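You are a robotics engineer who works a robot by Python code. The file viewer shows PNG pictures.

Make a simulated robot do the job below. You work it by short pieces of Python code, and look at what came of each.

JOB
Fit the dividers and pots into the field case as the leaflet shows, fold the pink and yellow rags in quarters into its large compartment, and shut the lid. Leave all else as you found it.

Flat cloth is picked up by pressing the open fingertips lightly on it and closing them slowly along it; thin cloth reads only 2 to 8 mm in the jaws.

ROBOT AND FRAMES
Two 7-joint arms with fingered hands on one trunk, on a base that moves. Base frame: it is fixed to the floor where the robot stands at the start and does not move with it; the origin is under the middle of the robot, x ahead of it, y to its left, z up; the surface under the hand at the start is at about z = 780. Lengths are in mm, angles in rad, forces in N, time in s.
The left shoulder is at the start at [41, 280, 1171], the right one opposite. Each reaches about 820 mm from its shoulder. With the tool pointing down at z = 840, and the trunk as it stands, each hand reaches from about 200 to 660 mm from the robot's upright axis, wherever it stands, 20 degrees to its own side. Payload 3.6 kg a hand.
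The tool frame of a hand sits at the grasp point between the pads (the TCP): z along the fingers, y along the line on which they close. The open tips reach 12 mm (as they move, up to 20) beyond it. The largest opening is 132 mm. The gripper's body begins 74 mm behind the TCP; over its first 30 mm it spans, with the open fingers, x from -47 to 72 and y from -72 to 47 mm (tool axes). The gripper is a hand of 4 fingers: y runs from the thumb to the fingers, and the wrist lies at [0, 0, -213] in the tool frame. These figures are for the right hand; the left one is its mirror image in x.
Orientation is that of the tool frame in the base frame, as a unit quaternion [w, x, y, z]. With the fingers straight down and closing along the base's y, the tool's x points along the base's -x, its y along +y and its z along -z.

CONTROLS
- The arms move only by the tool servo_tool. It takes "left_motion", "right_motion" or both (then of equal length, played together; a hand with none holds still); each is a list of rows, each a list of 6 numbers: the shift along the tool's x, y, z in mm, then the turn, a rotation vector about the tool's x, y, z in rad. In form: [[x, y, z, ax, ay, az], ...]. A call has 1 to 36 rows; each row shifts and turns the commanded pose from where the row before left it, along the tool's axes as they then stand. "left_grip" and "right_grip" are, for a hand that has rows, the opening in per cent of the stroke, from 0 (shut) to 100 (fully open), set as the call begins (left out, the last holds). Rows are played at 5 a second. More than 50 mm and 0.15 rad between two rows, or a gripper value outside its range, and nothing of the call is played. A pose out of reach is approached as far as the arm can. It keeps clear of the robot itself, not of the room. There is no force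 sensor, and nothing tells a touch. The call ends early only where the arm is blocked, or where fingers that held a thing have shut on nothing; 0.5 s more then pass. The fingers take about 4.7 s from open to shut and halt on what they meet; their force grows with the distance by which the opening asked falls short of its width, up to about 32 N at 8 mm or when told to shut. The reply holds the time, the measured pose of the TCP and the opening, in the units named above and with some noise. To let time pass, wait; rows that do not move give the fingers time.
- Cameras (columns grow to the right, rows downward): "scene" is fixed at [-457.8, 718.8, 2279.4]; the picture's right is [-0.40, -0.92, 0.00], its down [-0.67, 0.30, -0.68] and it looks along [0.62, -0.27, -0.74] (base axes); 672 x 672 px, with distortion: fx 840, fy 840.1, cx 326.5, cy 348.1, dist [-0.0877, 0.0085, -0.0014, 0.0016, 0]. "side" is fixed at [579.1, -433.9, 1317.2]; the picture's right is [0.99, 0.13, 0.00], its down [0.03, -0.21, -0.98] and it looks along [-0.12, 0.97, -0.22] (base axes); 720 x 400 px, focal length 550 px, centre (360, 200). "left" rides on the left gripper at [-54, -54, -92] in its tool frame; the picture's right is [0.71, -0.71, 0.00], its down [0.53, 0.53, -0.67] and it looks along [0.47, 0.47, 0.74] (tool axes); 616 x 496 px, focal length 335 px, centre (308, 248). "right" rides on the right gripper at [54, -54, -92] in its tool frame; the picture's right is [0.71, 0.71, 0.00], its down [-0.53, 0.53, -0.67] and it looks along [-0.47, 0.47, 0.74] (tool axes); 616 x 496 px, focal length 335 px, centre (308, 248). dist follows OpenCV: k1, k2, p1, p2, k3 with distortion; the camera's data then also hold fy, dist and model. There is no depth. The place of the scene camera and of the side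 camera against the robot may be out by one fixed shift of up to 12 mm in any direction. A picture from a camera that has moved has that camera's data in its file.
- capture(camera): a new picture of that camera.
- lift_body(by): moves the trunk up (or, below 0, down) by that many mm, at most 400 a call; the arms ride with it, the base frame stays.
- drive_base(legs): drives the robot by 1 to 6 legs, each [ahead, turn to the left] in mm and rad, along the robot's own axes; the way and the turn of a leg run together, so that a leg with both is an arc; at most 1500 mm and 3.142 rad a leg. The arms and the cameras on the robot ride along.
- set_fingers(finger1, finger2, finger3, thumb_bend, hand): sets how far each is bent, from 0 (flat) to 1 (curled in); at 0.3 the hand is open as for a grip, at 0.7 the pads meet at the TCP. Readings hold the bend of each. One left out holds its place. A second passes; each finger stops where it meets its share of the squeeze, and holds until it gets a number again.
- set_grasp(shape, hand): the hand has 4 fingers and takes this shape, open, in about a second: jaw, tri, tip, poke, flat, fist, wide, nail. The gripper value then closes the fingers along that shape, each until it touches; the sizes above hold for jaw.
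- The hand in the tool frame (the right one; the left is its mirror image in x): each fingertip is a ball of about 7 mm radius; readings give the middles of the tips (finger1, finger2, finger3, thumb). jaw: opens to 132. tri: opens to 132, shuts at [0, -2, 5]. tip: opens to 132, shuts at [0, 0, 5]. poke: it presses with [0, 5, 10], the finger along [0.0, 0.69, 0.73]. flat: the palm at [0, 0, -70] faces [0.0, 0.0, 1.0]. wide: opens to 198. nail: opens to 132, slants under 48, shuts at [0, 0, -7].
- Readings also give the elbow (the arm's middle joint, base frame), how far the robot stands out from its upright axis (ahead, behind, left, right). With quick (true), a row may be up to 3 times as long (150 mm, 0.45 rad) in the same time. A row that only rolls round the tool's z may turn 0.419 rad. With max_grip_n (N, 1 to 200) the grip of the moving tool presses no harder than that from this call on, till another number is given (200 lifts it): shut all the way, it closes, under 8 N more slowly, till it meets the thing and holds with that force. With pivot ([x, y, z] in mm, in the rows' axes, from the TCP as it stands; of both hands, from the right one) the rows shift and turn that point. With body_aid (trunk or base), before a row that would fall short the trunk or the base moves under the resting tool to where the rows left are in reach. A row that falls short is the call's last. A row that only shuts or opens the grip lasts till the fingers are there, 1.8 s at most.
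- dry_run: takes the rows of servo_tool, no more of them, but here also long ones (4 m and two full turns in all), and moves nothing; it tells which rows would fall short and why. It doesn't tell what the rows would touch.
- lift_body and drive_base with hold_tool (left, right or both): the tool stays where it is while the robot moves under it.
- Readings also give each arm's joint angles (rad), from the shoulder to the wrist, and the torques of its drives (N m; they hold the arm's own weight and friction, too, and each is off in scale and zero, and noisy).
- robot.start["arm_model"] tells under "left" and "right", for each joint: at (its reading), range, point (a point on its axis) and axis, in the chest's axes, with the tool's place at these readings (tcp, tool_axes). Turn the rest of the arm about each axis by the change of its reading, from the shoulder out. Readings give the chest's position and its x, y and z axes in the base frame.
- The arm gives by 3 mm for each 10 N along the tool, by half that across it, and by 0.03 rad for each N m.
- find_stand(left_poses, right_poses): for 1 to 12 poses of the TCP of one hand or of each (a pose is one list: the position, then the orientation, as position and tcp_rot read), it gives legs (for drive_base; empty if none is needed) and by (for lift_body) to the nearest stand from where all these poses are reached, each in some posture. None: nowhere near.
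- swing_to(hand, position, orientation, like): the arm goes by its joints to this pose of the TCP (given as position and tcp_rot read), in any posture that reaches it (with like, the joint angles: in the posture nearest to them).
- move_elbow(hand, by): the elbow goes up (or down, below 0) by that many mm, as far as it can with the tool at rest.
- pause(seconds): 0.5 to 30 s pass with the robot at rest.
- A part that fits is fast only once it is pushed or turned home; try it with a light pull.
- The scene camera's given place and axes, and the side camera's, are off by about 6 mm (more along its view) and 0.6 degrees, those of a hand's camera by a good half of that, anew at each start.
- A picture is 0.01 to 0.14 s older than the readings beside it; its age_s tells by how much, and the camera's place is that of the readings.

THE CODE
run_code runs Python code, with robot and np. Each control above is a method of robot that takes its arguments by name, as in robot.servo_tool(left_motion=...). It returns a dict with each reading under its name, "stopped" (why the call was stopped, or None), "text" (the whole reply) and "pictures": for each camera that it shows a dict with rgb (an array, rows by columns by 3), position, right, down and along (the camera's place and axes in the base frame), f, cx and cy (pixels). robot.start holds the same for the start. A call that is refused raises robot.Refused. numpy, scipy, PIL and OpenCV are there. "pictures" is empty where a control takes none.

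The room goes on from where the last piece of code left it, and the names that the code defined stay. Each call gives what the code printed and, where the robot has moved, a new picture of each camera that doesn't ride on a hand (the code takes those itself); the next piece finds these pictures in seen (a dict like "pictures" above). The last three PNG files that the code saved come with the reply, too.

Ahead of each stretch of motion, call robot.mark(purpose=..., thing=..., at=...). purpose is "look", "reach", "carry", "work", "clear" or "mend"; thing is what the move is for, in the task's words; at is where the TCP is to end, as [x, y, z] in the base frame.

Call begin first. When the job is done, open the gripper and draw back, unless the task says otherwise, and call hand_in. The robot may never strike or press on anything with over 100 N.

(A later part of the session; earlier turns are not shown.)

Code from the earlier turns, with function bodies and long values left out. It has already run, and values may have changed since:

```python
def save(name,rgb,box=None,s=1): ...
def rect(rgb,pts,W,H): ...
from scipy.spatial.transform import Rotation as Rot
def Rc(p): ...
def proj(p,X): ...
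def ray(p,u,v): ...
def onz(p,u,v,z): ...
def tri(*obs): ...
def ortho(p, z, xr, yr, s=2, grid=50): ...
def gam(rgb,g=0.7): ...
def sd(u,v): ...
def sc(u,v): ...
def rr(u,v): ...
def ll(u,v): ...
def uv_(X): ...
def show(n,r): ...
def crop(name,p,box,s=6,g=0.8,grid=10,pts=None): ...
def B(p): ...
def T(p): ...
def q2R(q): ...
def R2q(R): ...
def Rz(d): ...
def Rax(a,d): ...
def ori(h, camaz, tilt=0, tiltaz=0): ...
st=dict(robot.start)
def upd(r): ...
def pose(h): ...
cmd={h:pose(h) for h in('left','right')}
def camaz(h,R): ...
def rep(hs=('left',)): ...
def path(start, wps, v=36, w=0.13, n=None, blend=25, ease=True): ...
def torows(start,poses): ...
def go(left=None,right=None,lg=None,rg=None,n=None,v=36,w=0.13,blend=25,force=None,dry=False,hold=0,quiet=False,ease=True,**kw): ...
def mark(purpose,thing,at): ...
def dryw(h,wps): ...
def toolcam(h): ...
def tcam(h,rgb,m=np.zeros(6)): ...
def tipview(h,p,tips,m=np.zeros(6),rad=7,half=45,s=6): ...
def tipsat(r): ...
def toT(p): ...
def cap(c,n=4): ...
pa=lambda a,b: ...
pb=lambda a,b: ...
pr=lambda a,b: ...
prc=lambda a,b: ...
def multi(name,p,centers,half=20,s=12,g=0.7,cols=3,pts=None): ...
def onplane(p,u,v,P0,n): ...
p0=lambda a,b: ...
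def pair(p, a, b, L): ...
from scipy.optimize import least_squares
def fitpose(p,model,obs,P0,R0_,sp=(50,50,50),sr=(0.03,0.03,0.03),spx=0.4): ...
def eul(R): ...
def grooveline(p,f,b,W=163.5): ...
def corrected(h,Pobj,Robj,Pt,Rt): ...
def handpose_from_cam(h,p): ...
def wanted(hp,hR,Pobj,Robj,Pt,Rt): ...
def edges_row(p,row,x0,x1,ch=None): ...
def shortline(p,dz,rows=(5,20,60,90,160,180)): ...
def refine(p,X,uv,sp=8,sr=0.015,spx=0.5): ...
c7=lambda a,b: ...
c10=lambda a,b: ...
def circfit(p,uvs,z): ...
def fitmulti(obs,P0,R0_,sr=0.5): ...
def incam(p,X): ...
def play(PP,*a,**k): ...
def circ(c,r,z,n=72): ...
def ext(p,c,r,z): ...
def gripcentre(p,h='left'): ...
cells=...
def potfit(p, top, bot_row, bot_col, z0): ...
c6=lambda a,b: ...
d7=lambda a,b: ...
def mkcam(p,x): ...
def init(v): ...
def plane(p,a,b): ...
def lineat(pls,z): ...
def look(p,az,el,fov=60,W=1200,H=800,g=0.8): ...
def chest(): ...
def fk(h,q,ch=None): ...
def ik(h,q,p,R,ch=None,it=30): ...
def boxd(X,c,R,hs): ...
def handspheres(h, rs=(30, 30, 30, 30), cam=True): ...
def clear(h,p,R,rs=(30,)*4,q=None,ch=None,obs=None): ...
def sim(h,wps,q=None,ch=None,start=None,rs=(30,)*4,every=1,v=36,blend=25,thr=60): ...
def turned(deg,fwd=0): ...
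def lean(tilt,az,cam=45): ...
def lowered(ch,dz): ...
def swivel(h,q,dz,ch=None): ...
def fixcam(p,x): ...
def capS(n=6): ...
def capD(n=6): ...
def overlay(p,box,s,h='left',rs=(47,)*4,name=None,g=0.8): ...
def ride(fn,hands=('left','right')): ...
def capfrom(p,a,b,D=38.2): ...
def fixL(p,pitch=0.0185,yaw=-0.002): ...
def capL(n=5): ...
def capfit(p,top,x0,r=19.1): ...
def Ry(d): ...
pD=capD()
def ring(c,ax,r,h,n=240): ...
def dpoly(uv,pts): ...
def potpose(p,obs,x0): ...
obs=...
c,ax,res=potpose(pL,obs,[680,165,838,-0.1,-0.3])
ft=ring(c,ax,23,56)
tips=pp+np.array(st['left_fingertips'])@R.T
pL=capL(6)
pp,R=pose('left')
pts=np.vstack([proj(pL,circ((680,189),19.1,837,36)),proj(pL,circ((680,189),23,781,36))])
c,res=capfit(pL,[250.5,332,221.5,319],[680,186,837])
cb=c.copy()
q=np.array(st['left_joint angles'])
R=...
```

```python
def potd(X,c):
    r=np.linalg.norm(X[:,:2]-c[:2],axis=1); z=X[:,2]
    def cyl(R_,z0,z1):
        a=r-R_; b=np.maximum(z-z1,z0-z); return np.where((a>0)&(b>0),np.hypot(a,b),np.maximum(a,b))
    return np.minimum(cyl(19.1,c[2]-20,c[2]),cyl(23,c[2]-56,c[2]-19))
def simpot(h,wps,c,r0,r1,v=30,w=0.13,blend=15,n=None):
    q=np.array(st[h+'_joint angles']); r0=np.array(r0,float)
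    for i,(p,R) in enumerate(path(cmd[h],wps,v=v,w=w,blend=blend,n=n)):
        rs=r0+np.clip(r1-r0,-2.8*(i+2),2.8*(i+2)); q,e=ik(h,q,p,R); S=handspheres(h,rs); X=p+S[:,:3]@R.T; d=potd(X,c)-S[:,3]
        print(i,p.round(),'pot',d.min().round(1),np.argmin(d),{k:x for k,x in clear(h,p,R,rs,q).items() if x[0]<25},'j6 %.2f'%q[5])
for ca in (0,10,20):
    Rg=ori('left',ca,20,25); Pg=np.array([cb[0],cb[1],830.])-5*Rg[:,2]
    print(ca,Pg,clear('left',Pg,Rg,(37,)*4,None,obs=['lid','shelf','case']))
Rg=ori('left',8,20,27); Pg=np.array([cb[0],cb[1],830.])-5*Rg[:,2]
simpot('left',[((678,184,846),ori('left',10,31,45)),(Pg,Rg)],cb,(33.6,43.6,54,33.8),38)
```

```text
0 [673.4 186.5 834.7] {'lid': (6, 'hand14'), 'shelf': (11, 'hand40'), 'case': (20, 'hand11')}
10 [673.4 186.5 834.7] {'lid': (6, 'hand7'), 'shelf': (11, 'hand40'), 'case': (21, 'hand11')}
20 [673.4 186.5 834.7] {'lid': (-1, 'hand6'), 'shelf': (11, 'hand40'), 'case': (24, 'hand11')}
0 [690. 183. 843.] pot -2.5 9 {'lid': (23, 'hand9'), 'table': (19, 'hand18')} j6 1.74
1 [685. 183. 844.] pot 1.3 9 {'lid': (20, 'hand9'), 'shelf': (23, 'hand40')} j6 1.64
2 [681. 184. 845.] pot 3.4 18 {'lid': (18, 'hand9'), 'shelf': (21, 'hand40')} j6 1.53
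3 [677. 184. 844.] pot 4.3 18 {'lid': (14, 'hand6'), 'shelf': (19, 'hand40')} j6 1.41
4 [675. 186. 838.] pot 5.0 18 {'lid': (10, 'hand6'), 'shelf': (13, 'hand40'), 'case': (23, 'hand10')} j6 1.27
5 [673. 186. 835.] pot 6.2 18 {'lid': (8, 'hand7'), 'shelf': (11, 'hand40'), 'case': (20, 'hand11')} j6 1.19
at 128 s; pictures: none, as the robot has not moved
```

```python
Pc=Pg+np.array([1.0,-0.8,-0.3])
wp=[((679,186.5,846),ori('left',11,41,61)),((676,185,845),ori('left',9,29,42)),(Pc,Rg)]
simpot('left',wp,cb,(33.6,43.6,54,33.8),39.5,v=22,w=0.12,blend=6)
mark('mend','blue pot',Pc)
go(left=wp,lg=50,v=22,w=0.12,blend=6)
pL=capL(6); pp,R=pose('left'); tips=pp+np.array(st['left_fingertips'])@R.T; print(tips.round(1), tips.mean(0))
pts=np.vstack([proj(pL,circ(cb[:2],19.1,cb[2],36)),proj(pL,circ(cb[:2],23,cb[2]-56,36)),proj(pL,tips)])
crop('a.png',pL,(170,100,470,400),4,0.55,pts=pts)
```

```text
0 [689. 184. 843.] pot 0.6 18 {'lid': (21, 'hand9'), 'table': (19, 'hand18')} j6 1.75
1 [682. 186. 845.] pot -1.4 18 {'lid': (16, 'hand9')} j6 1.70
2 [678. 186. 846.] pot -0.1 18 {'lid': (14, 'hand9')} j6 1.62
3 [677. 186. 845.] pot 1.3 18 {'lid': (14, 'hand9'), 'shelf': (22, 'hand40')} j6 1.51
4 [676. 185. 844.] pot 4.4 18 {'lid': (13, 'hand6'), 'shelf': (20, 'hand40')} j6 1.39
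5 [675. 185. 838.] pot 6.6 18 {'lid': (10, 'hand6'), 'shelf': (13, 'hand40'), 'case': (22, 'hand10')} j6 1.26
6 [674. 186. 834.] pot 7.7 18 {'lid': (9, 'hand7'), 'shelf': (10, 'hand40'), 'case': (20, 'hand11')} j6 1.19
left T [673.7 186.7 834.4] az 6.9 z [0.309, 0.155, -0.938] w 65.0 err [-0.8  1.1  0. ] 0.005 j [0.81, 1.44, -1.17, 1.74, -2.05, 1.19, 0.64] elb [ 468.9  379.5 1154. ]
t 129.7 stopped None
[[696.1 218.2 842.3]
 [645.5 211.  823.5]
 [653.7 156.4 818.4]
 [706.3 163.9 834.7]] [675.4 187.4 829.7]
at 130 s; pictures: scene, side, a.png
```

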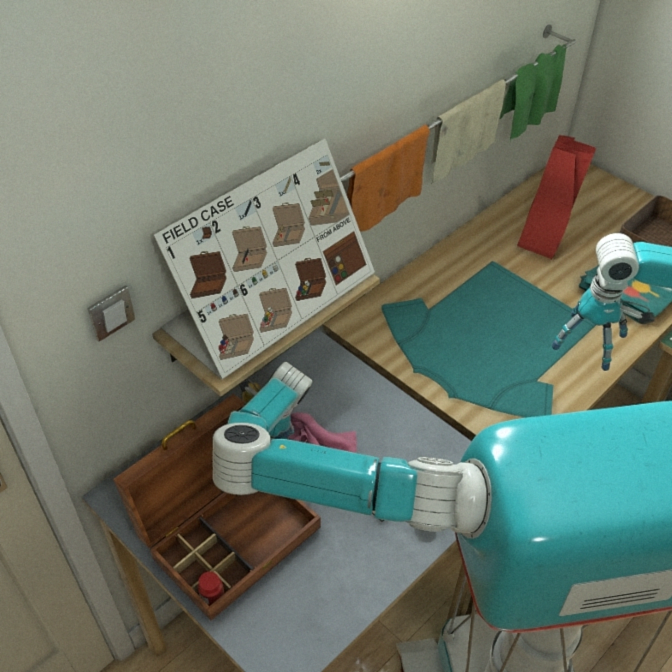

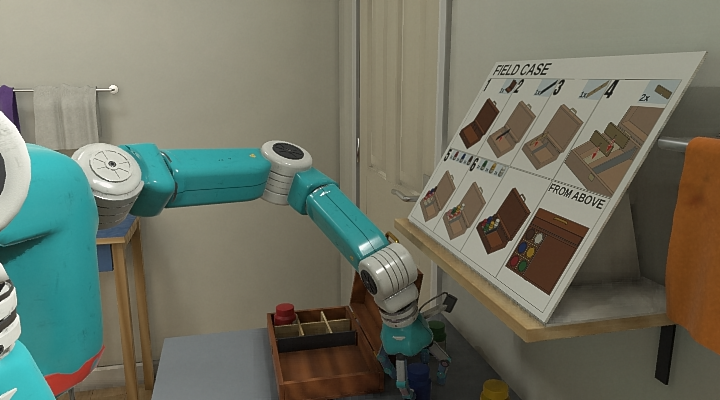

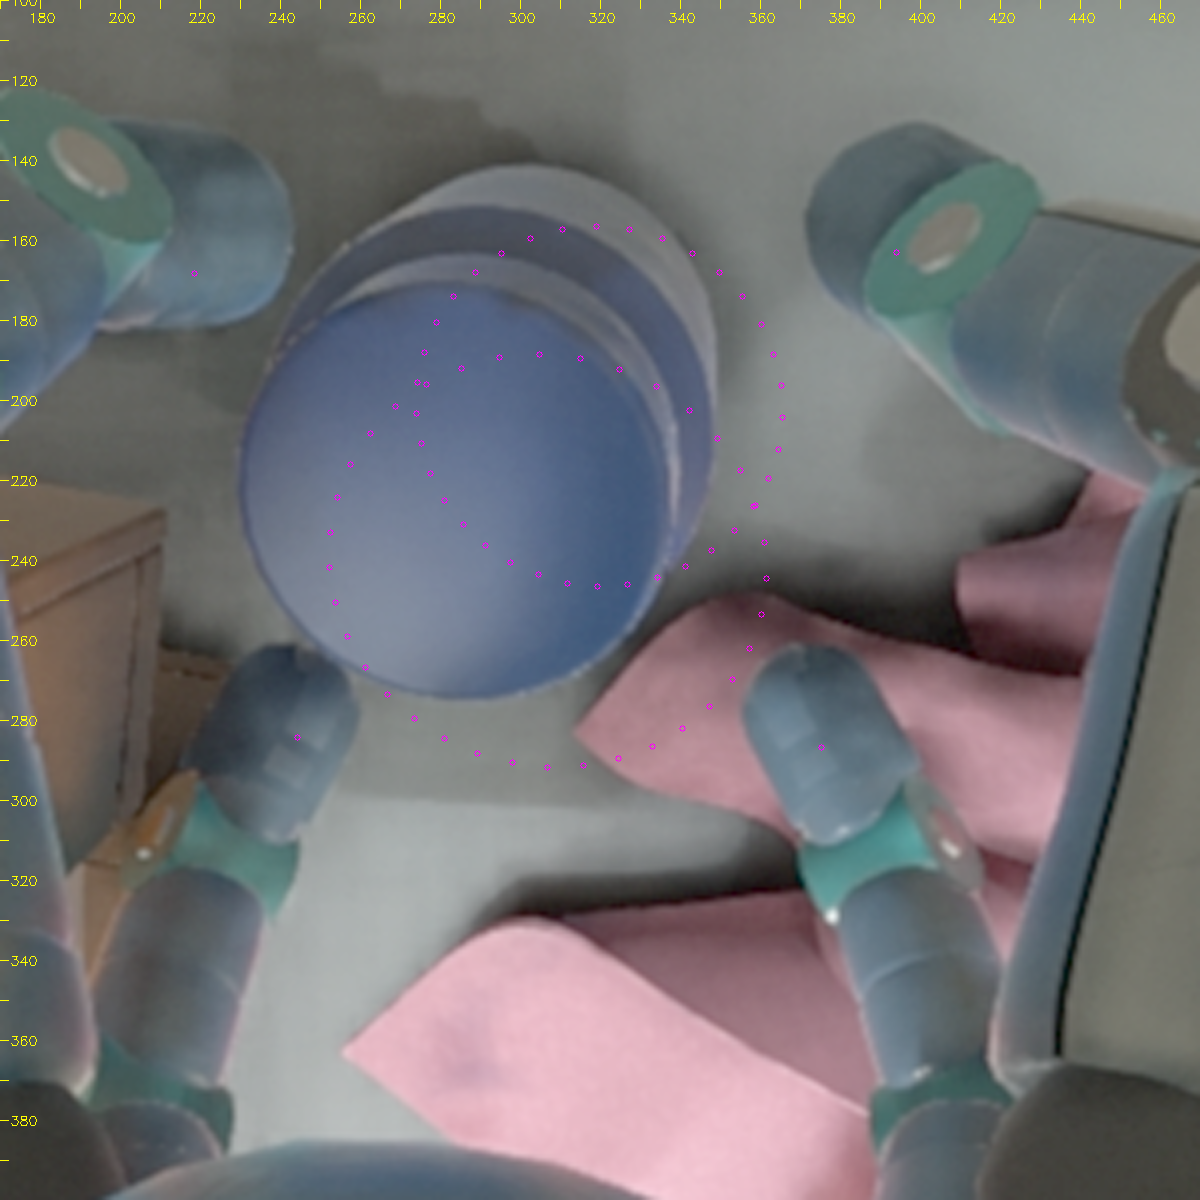

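```python
c,res=capfit(pL,[229,338,170,275],[680,194,837]); print(c,res); cb=c.copy()
pts=proj(pL,np.array([[665,232,817],[630,232,823],[695,232,994]])); print(pts)
print(onplane(pL,211,227.5,(0,233.5,0),np.array([0,1,0.])))
for tilt,az,ca in ((20,27,8),(22,32,6),(22,36,3),(23,40,3)):
    Rg=ori('left',ca,tilt,az); Pg=np.array([cb[0],cb[1],cb[2]-11])-5*Rg[:,2]
    q,e=ik('left',st['left_joint angles'],Pg,Rg)
    print(tilt,az,ca,Pg,[clear('left',Pg,Rg,(r_,)*4,q,obs=['lid','shelf']) for r_ in (34,27)])
```

```text
[679.3 196.3 836.8] [ 0.2 -0.2 -0.2  0.2]
[[   204.4    227.6]
 [   196.     305. ]
 [-10000.  -10000. ]]
[660.9 233.5 805.3]
20 27 8 [677.8 195.5 830.5] [{'lid': (2, 'hand14'), 'shelf': (9, 'hand40')}, {'lid': (3, 'hand15'), 'shelf': (9, 'hand40')}]
22 32 6 [677.8 195.3 830.4] [{'lid': (2, 'hand14'), 'shelf': (13, 'hand40')}, {'lid': (3, 'hand15'), 'shelf': (13, 'hand40')}]
22 36 3 [677.8 195.2 830.4] [{'lid': (1, 'hand15'), 'shelf': (11, 'hand40')}, {'lid': (2, 'hand15'), 'shelf': (11, 'hand40')}]
23 40 3 [677.8 195.1 830.4] [{'lid': (2, 'hand14'), 'shelf': (11, 'hand40')}, {'lid': (3, 'hand15'), 'shelf': (11, 'hand40')}]
at 130 s; pictures: none, as the robot has not moved
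```

```python
Rg=ori('left',6,21,30)
go(left=[((678.8,192.0,830.6),Rg)],lg=38,n=2)
go(left=[cmd['left']],lg=0,force=18,n=1,hold=2)
print(st['left_bend'],st['left_fingertips'])
pL=capL(6); pp,R=pose('left'); tips=pp+np.array(st['left_fingertips'])@R.T; print(tips.round(1), tips.mean(0))
pts=np.vstack([proj(pL,circ(cb[:2],19.1,cb[2],36)),proj(pL,circ(cb[:2],23,cb[2]-56,36)),proj(pL,tips)])
crop('a.png',pL,(170,100,470,400),4,0.55,pts=pts)
```

```text
left T [678.  192.5 831.5] az 4.7 z [0.31, 0.185, -0.933] w 49.2 err [-0.8  0.5  0.9] 0.006 j [0.82, 1.42, -1.18, 1.72, -2.06, 1.21, 0.59] elb [ 471.2  376.3 1152.1]
t 131.2 stopped None
left T [677.6 192.3 831.8] az 4.6 z [0.308, 0.184, -0.933] w 36.5 err [-1.2  0.3  1.2] 0.005 j [0.82, 1.42, -1.18, 1.72, -2.06, 1.21, 0.59] elb [ 471.2  376.3 1152.1]
t 132.8 stopped None
[0.59, 0.58, 0.59, 0.61] [[-26.0, 0.2, 4.1], [0.0, 27.8, 4.0], [25.2, 0.0, 5.0], [0.4, -19.9, 4.4]]
[[693.7 212.6 836.7]
 [657.8 210.8 824.6]
 [664.7 174.4 818.7]
 [693.9 180.1 830. ]] [677.5 194.5 827.5]
at 133 s; pictures: scene, side, a.png
```

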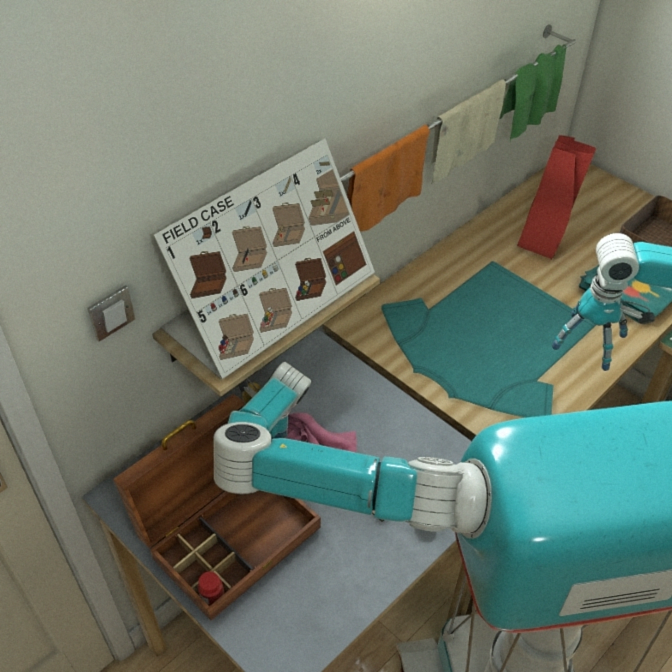

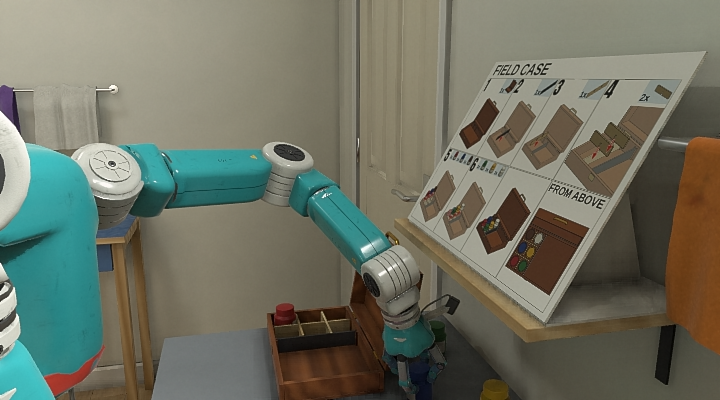

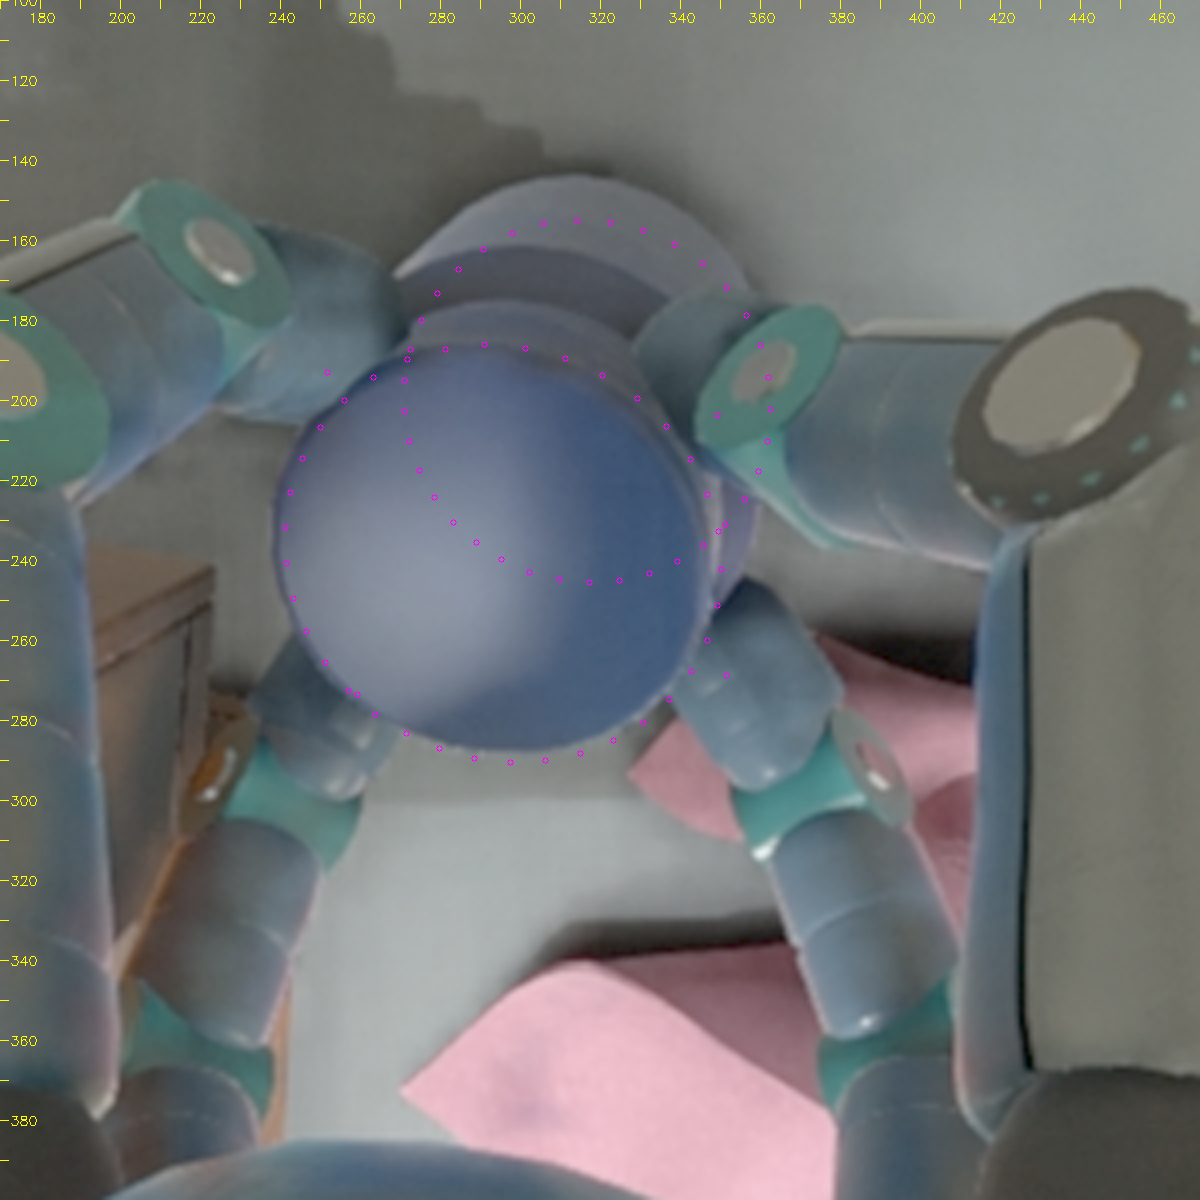

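```python
Rg=cmd['left'][1]; Rv=ori('left',-10,12,30)
wp=[((672,186,840),ori('left',6,22,28)),((645,172,876),ori('left',5,22,28)),((575,195,906),ori('left',0,18,30)),((540,390,905),Rv),((534,484,890),Rv)]
sim('left',wp,rs=(26,)*4,thr=22,blend=15)
```

```text
0 [670. 186. 842.] elb [ 470.  379. 1156.] q [0.82, 1.44, -1.17, 1.78, -2.08, 1.23, 0.64] e0.000 {'lid': (9, 'hand6'), 'shelf': (16, 'hand40')}
1 [652. 176. 867.] elb [ 468.  383. 1169.] q [0.85, 1.48, -1.16, 1.88, -2.06, 1.3, 0.68] e0.000 {'lid': (17, 'hand6')}
2 [626. 178. 884.] elb [ 460.  394. 1184.] q [0.86, 1.54, -1.14, 2.0, -2.02, 1.32, 0.69] e0.000 {'lid': (15, 'hand6')}
3 [597. 188. 896.] elb [ 448.  409. 1201.] q [0.85, 1.62, -1.13, 2.11, -1.97, 1.32, 0.69] e0.000 {}
4 [574. 203. 906.] elb [ 432.  424. 1220.] q [0.83, 1.72, -1.12, 2.2, -1.93, 1.29, 0.66] e0.000 {}
5 [568. 236. 906.] elb [ 409.  440. 1243.] q [0.77, 1.83, -1.14, 2.23, -1.9, 1.17, 0.57] e0.000 {}
6 [562. 269. 906.] elb [ 387.  451. 1266.] q [0.73, 1.94, -1.18, 2.23, -1.87, 1.05, 0.47] e0.000 {}
7 [556. 302. 905.] elb [ 367.  456. 1287.] q [0.68, 2.04, -1.22, 2.23, -1.82, 0.93, 0.35] e0.000 {}
8 [550. 335. 905.] elb [ 349.  459. 1304.] q [0.65, 2.12, -1.28, 2.2, -1.76, 0.81, 0.2] e0.000 {}
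9 [544. 368. 905.] elb [ 334.  459. 1318.] q [0.62, 2.19, -1.34, 2.17, -1.68, 0.71, 0.04] e0.000 {}
10 [539. 401. 903.] elb [ 325.  458. 1327.] q [0.6, 2.23, -1.41, 2.12, -1.59, 0.62, -0.14] e0.000 {}
11 [537. 434. 898.] elb [ 321.  459. 1330.] q [0.58, 2.25, -1.49, 2.05, -1.51, 0.54, -0.28] e0.000 {}
12 [535. 467. 893.] elb [ 319.  460. 1329.] q [0.58, 2.25, -1.57, 1.98, -1.39, 0.48, -0.46] e0.000 {}
13 [534. 484. 890.] elb [ 318.  462. 1327.] q [0.6, 2.25, -1.62, 1.93, -1.32, 0.45, -0.56] e0.000 {}
at 133 s; pictures: none, as the robot has not moved
```

```python
mark('carry','blue pot',(534,486,841))
go(left=wp,blend=15)
print(st['left_bend'],st['left_fingertips'])
pL=capL(8); pp,R=pose('left')
def cellpts(n,z=817,hw=25.5):
    c=np.array(cells[n])+[0,0.8]; Rr=Rz(1.1)[:2,:2]
    return np.array([np.r_[c+Rr@np.array(d)*hw,z] for d in((1,1),(1,-1),(-1,-1),(-1,1))])
pts=np.vstack([proj(pL,cellpts(n)) for n in cells])
crop('a.png',pL,(150,20,470,340),4,0.55,pts=pts)
pD=capD(); crop('b.png',pD,(260,240,380,350),10,0.6)
```

```text
left T [532.5 484.3 891.8] az -10.4 z [0.178, 0.108, -0.978] w 36.5 err [-1.5  0.3  1.8] 0.006 j [0.61, 2.26, -1.63, 1.94, -1.32, 0.46, -0.56] elb [ 314.1  462.6 1328.8]
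t 136.1 stopped None
[0.59, 0.58, 0.59, 0.61] [[-26.0, 0.2, 4.1], [0.4, 25.8, 4.1], [25.2, 0.0, 5.0], [0.4, -19.9, 4.4]]
at 136 s; pictures: scene, side, a.png, b.png
```

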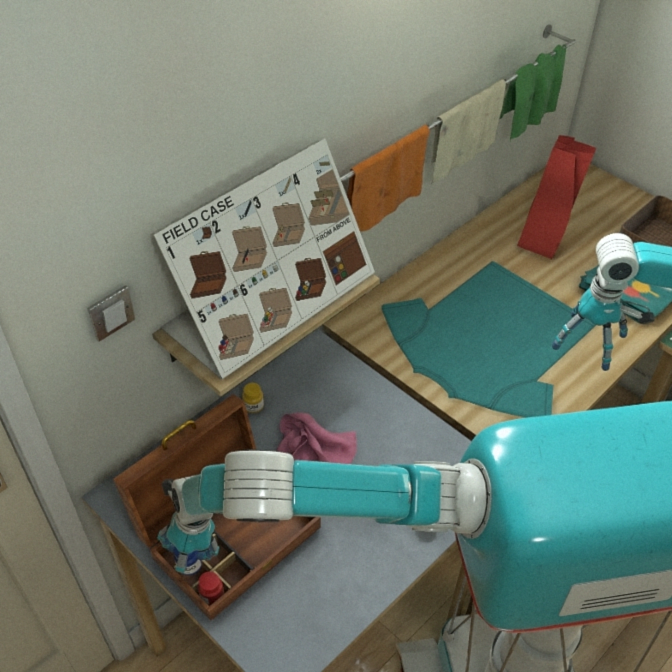

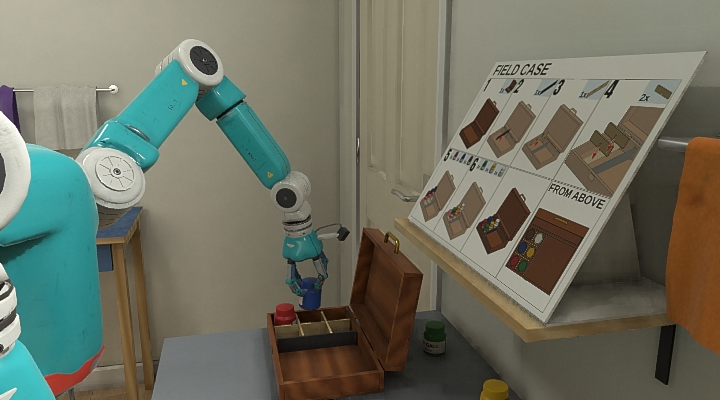

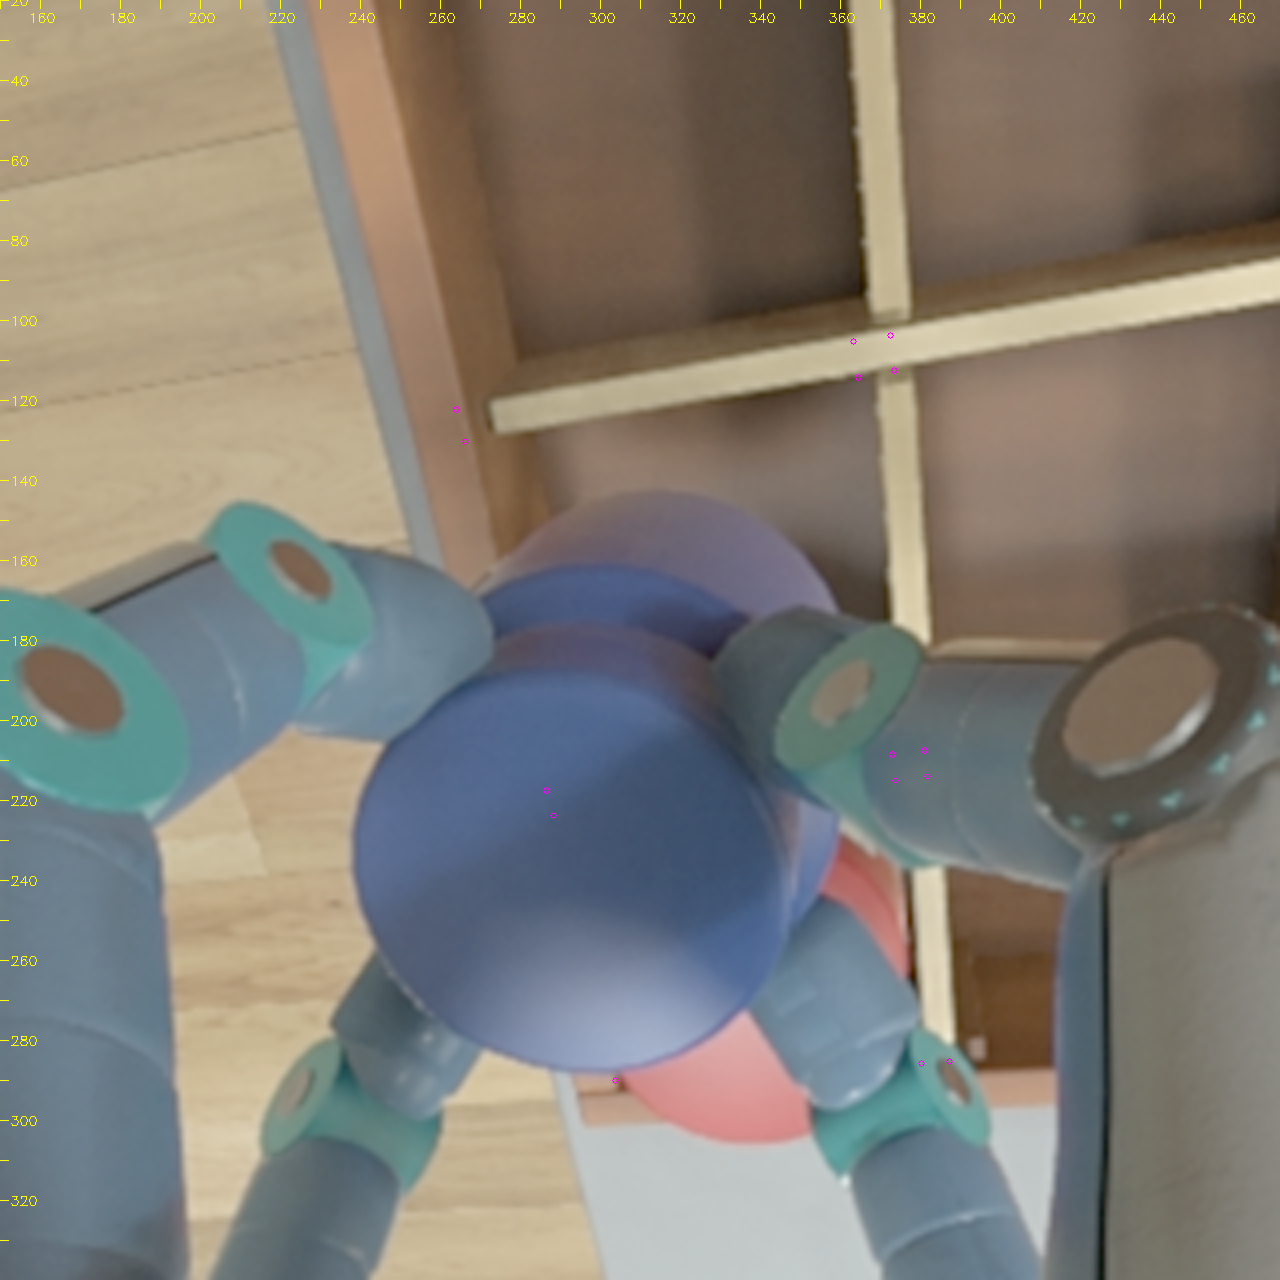

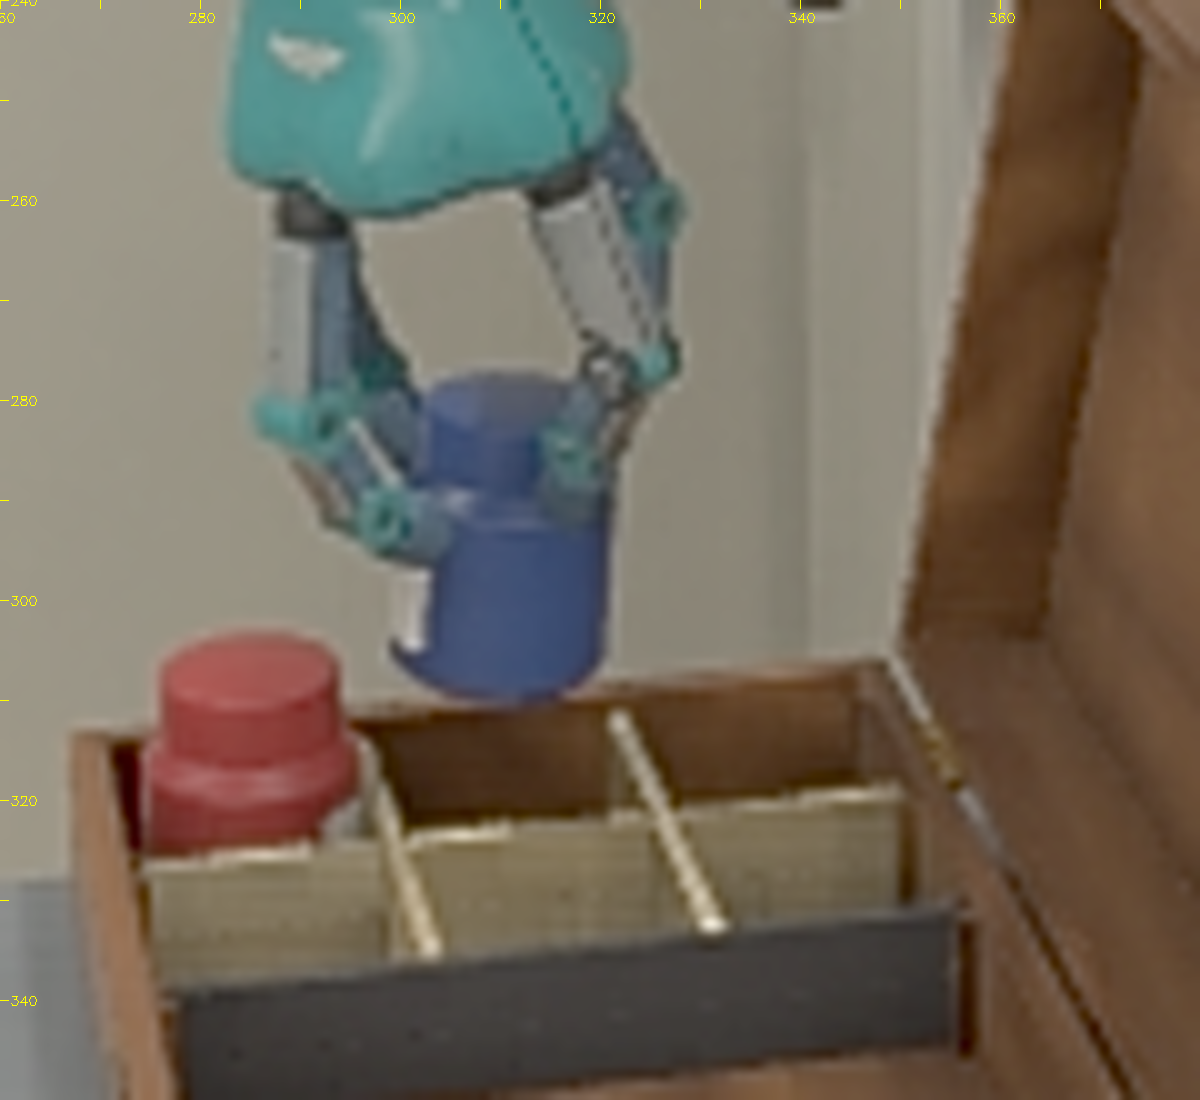

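```python
def px(l,o=(150,20),s=4): return [(o[0]+x/s,o[1]+y/s) for x,y in l]
obs=[(19.1,0,px([(353,855),(590,670),(788,890),(595,1072),(388,750),(430,1012),(745,1012),(715,720)])),(23,20,px([(600,563),(485,597),(745,607),(838,830)])),(22.8,55.5,px([(660,489),(560,522),(780,535),(835,607)]))]
c,ax,res=potpose(pL,obs,[536,488,896,0,0]); print(c,ax.round(3).tolist(),'tilt',np.degrees(np.arccos(ax[2])),res,'foot',c-56*ax)
for n,(x,y) in (('cross corner',(876,374)),('short end',(495,433)),('long further',(893,640))): print(n,onz(pL,*px([(x,y)])[0],817))
print('wall inner top',onz(pL,*px([(452,380)])[0],821.5),onz(pL,*px([(495,555)])[0],821.5))
print(cellpts('blue'))
pts=np.vstack([proj(pD,ring(c,ax,r_,h_,20)) for r_,h_ in((19.1,0),(23,56))])
crop('b.png',pD,(260,240,380,350),10,0.6,pts=np.vstack([pts,proj(pD,cellpts('blue'))]))
```

```text
[536.4 488.5 896.6] [0.076, 0.011, 0.997] tilt 4.396676404473958 [ 0.4  0.2 -1.2  0.2 -0.6  0.8  0.3  1.7 -0.5 -1.3  0.3 -1.1  1.  -0.3  0.3  0.2] foot [532.2 487.9 840.8]
cross corner [560.3 459.9 817. ]
short end [559.7 508.8 817. ]
long further [526.1 459.9 817. ]
wall inner top [567.5 511.6 821.5] [545.2 510.9 821.5]
[[559.2 513.  817. ]
 [560.2 462.  817. ]
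 [509.2 461.  817. ]
 [508.2 512.  817. ]]
at 136 s; pictures: b.png
```

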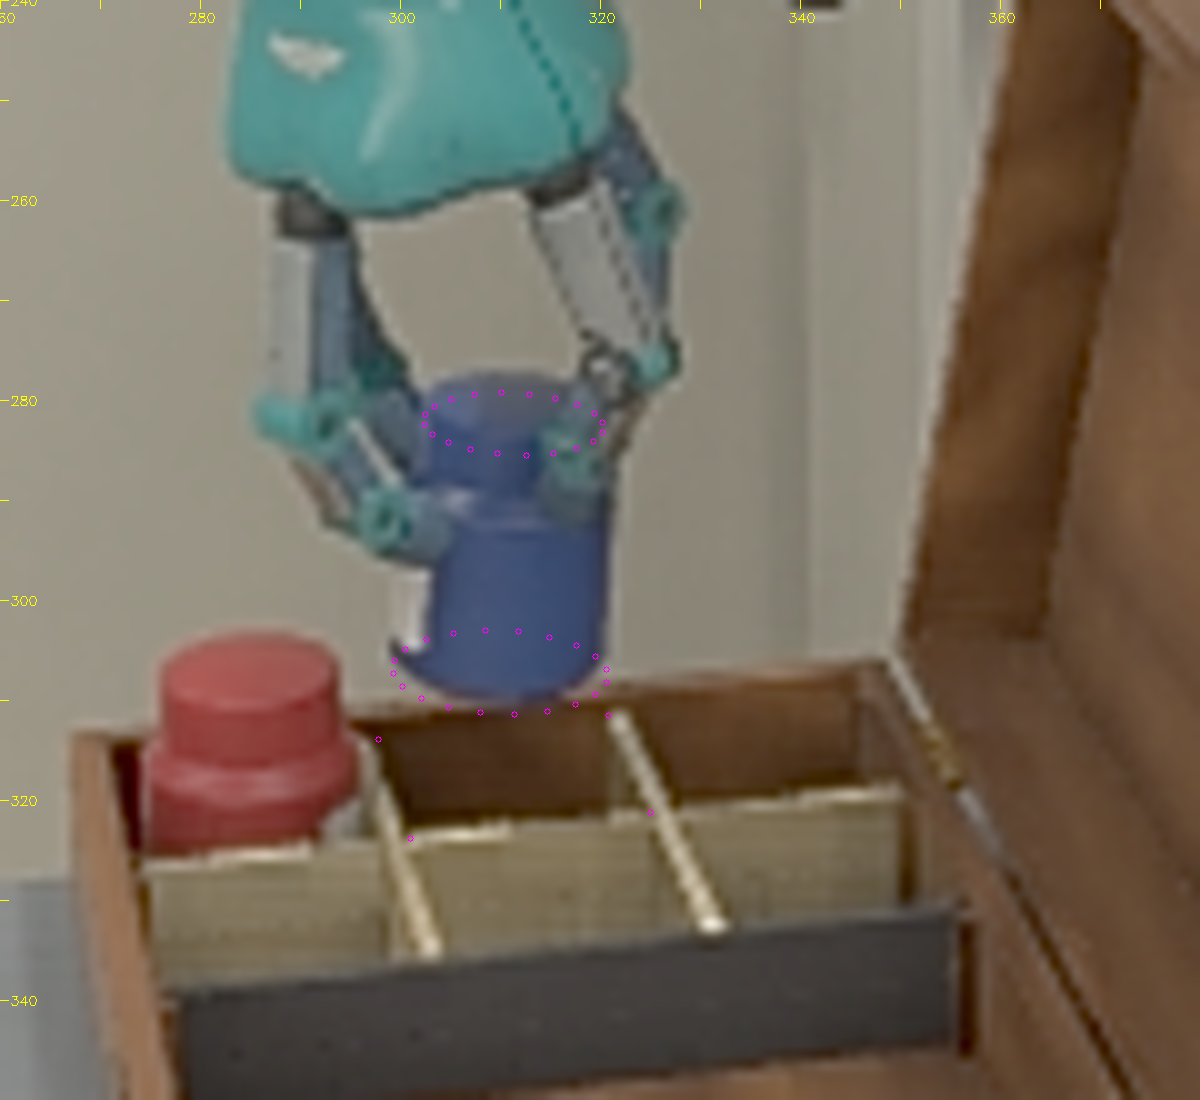

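```python
def plan_place(c,ax,target_xy,zfoot,frac=1.0,yaw=0.0,h='left'):
    # returns the commanded pose which puts the foot centre at target (told frame), keeping the present tracking error
    pp,R=pose(h); foot=c-56*ax; rv=np.cross(ax,[0,0,1.]); rv=rv/max(1e-9,np.linalg.norm(rv))*np.arccos(min(1,ax[2]))*frac
    dR=Rz(yaw)@Rot.from_rotvec(rv).as_matrix()
    Pn=np.r_[target_xy,zfoot]+dR@(pp-foot)
    return Pn+(cmd[h][0]-pp),dR@cmd[h][1]
c0,ax0=c.copy(),ax.copy()
A=plan_place(c,ax,(534.2,485.0),828,0.8,7); Bq=plan_place(c,ax,(534.2,485.0),800,0.8,7)
print(A[0],Bq[0])
go(left=[A,Bq],v=14,w=0.1,blend=4)
pL=capL(6); pD=capD()
crop('a.png',pL,(150,20,470,340),4,0.55,pts=np.vstack([proj(pL,cellpts(n)+[0,-2,0]) for n in cells]))
crop('b.png',pD,(260,240,380,350),10,0.6); print(st['left_joint torques'])
```

```text
[533.4 480.3 877.1] [533.4 480.3 849.1]
left T [532.  480.  849.5] az -3.8 z [0.226, 0.143, -0.963] w 36.5 err [-1.5 -0.3  0.4] 0.004 j [0.48, 2.15, -1.6, 1.96, -1.75, 0.34, 0.02] elb [ 341.4  461.  1308.1]
t 137.6 stopped None
[0.82, 12.2, 1.65, -1.1, -0.1, -0.03, 0.03]
at 138 s; pictures: scene, side, a.png, b.png
```

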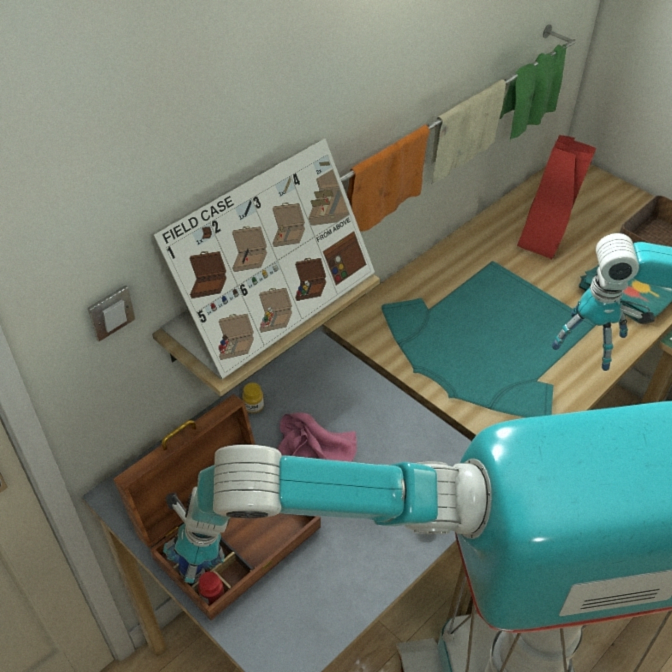

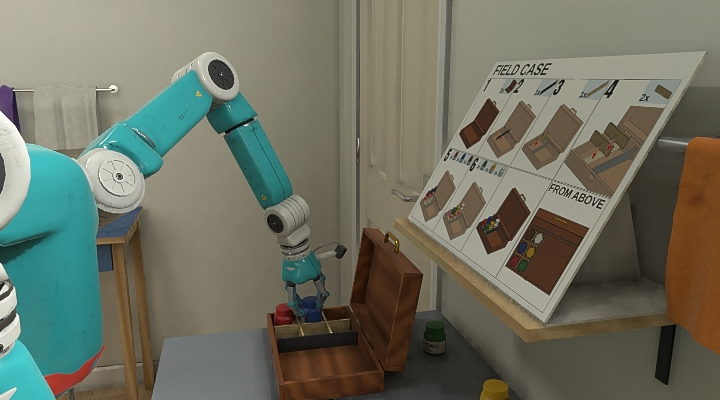

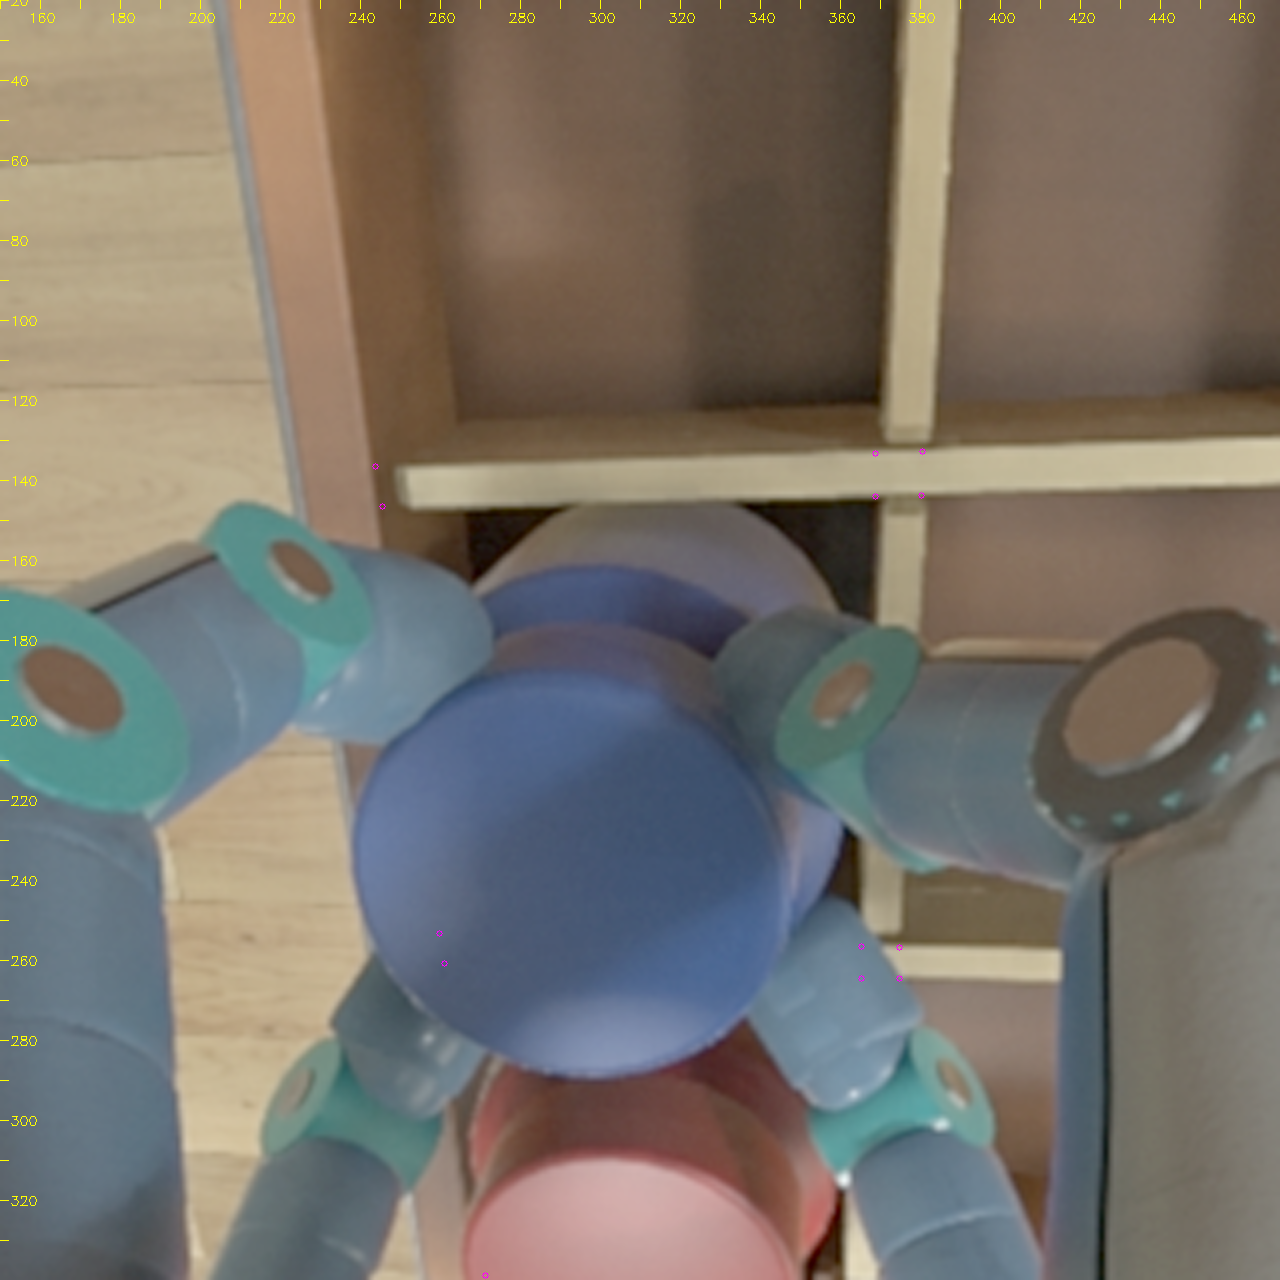

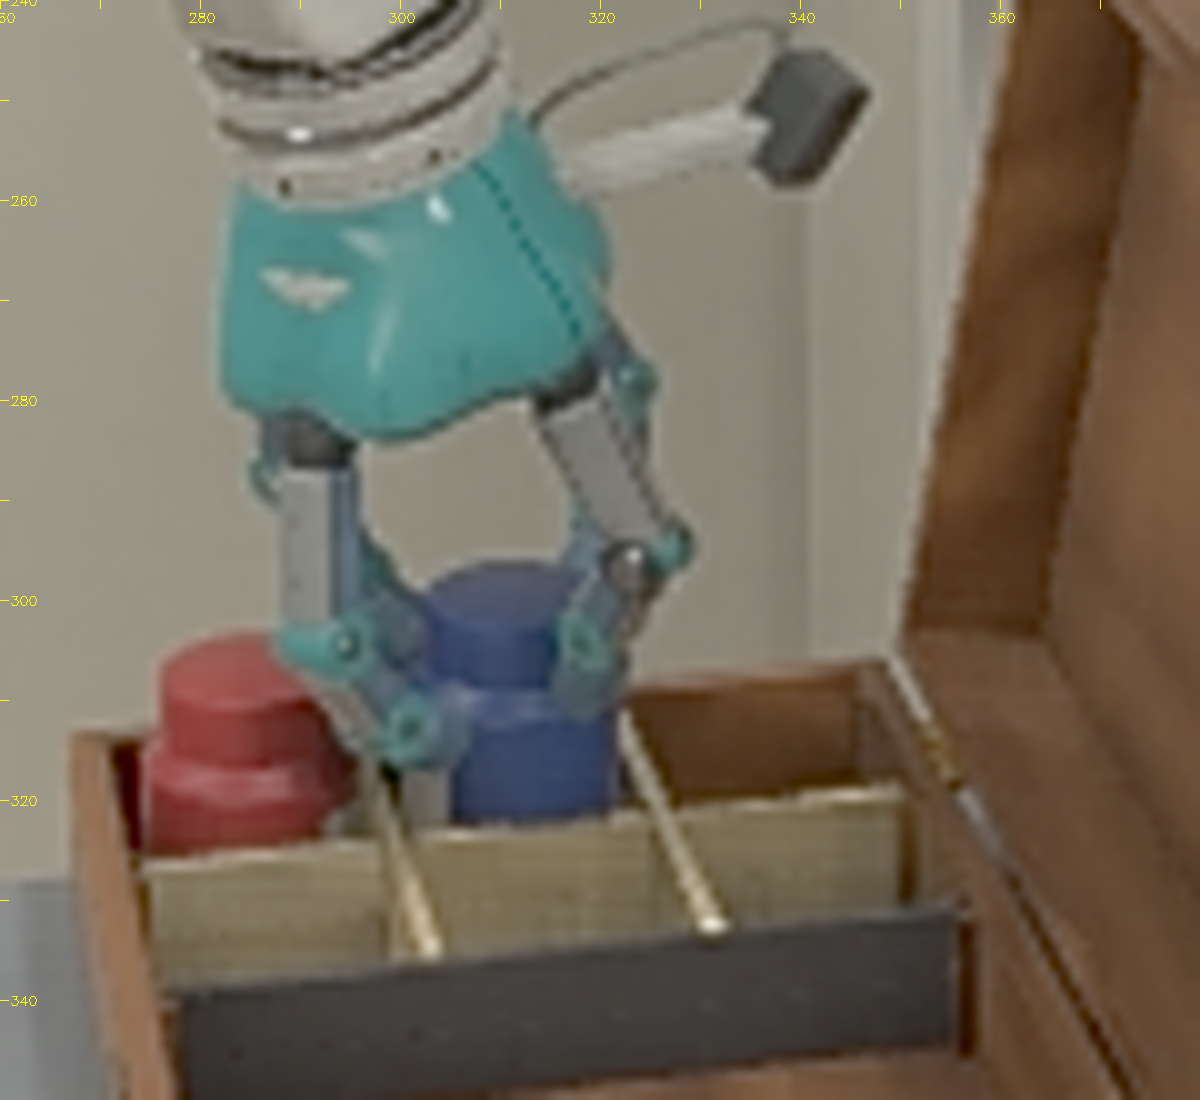

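```python
go(left=[(cmd['left'][0]+[0,0,-13],cmd['left'][1])],n=3)
mark('clear','blue pot',(533,480,880))
try: go(left=[cmd['left']],lg=39,n=1,hold=1)
except RuntimeError as e: print(e)
print(st['left_bend'],st['left_fingertips'])
pL=capL(6); pD=capD()
crop('a.png',pL,(150,60,470,380),4,0.55,pts=np.vstack([proj(pL,cellpts(n)+[0,-2,0]) for n in cells]))
crop('b.png',pD,(260,250,380,350),10,0.6)
```

```text
left T [531.7 480.7 838.3] az -3.8 z [0.226, 0.145, -0.963] w 37.0 err [-1.8  0.3  2.2] 0.006 j [0.48, 2.12, -1.61, 1.95, -1.82, 0.33, 0.08] elb [ 348.1  461.9 1299.9]
t 138.7 stopped None
left T [532.2 480.6 837.6] az -3.8 z [0.224, 0.145, -0.964] w 51.7 err [-1.3  0.3  1.5] 0.005 j [0.48, 2.12, -1.61, 1.95, -1.82, 0.33, 0.08] elb [ 348.1  461.9 1299.9]
t 140.1 stopped None
[0.55, 0.54, 0.56, 0.54] [[-32.3, -0.8, 5.5], [-1.0, 33.1, 4.9], [30.5, 0.0, 5.4], [1.0, -32.4, 5.0]]
at 140 s; pictures: scene, side, a.png, b.png
```

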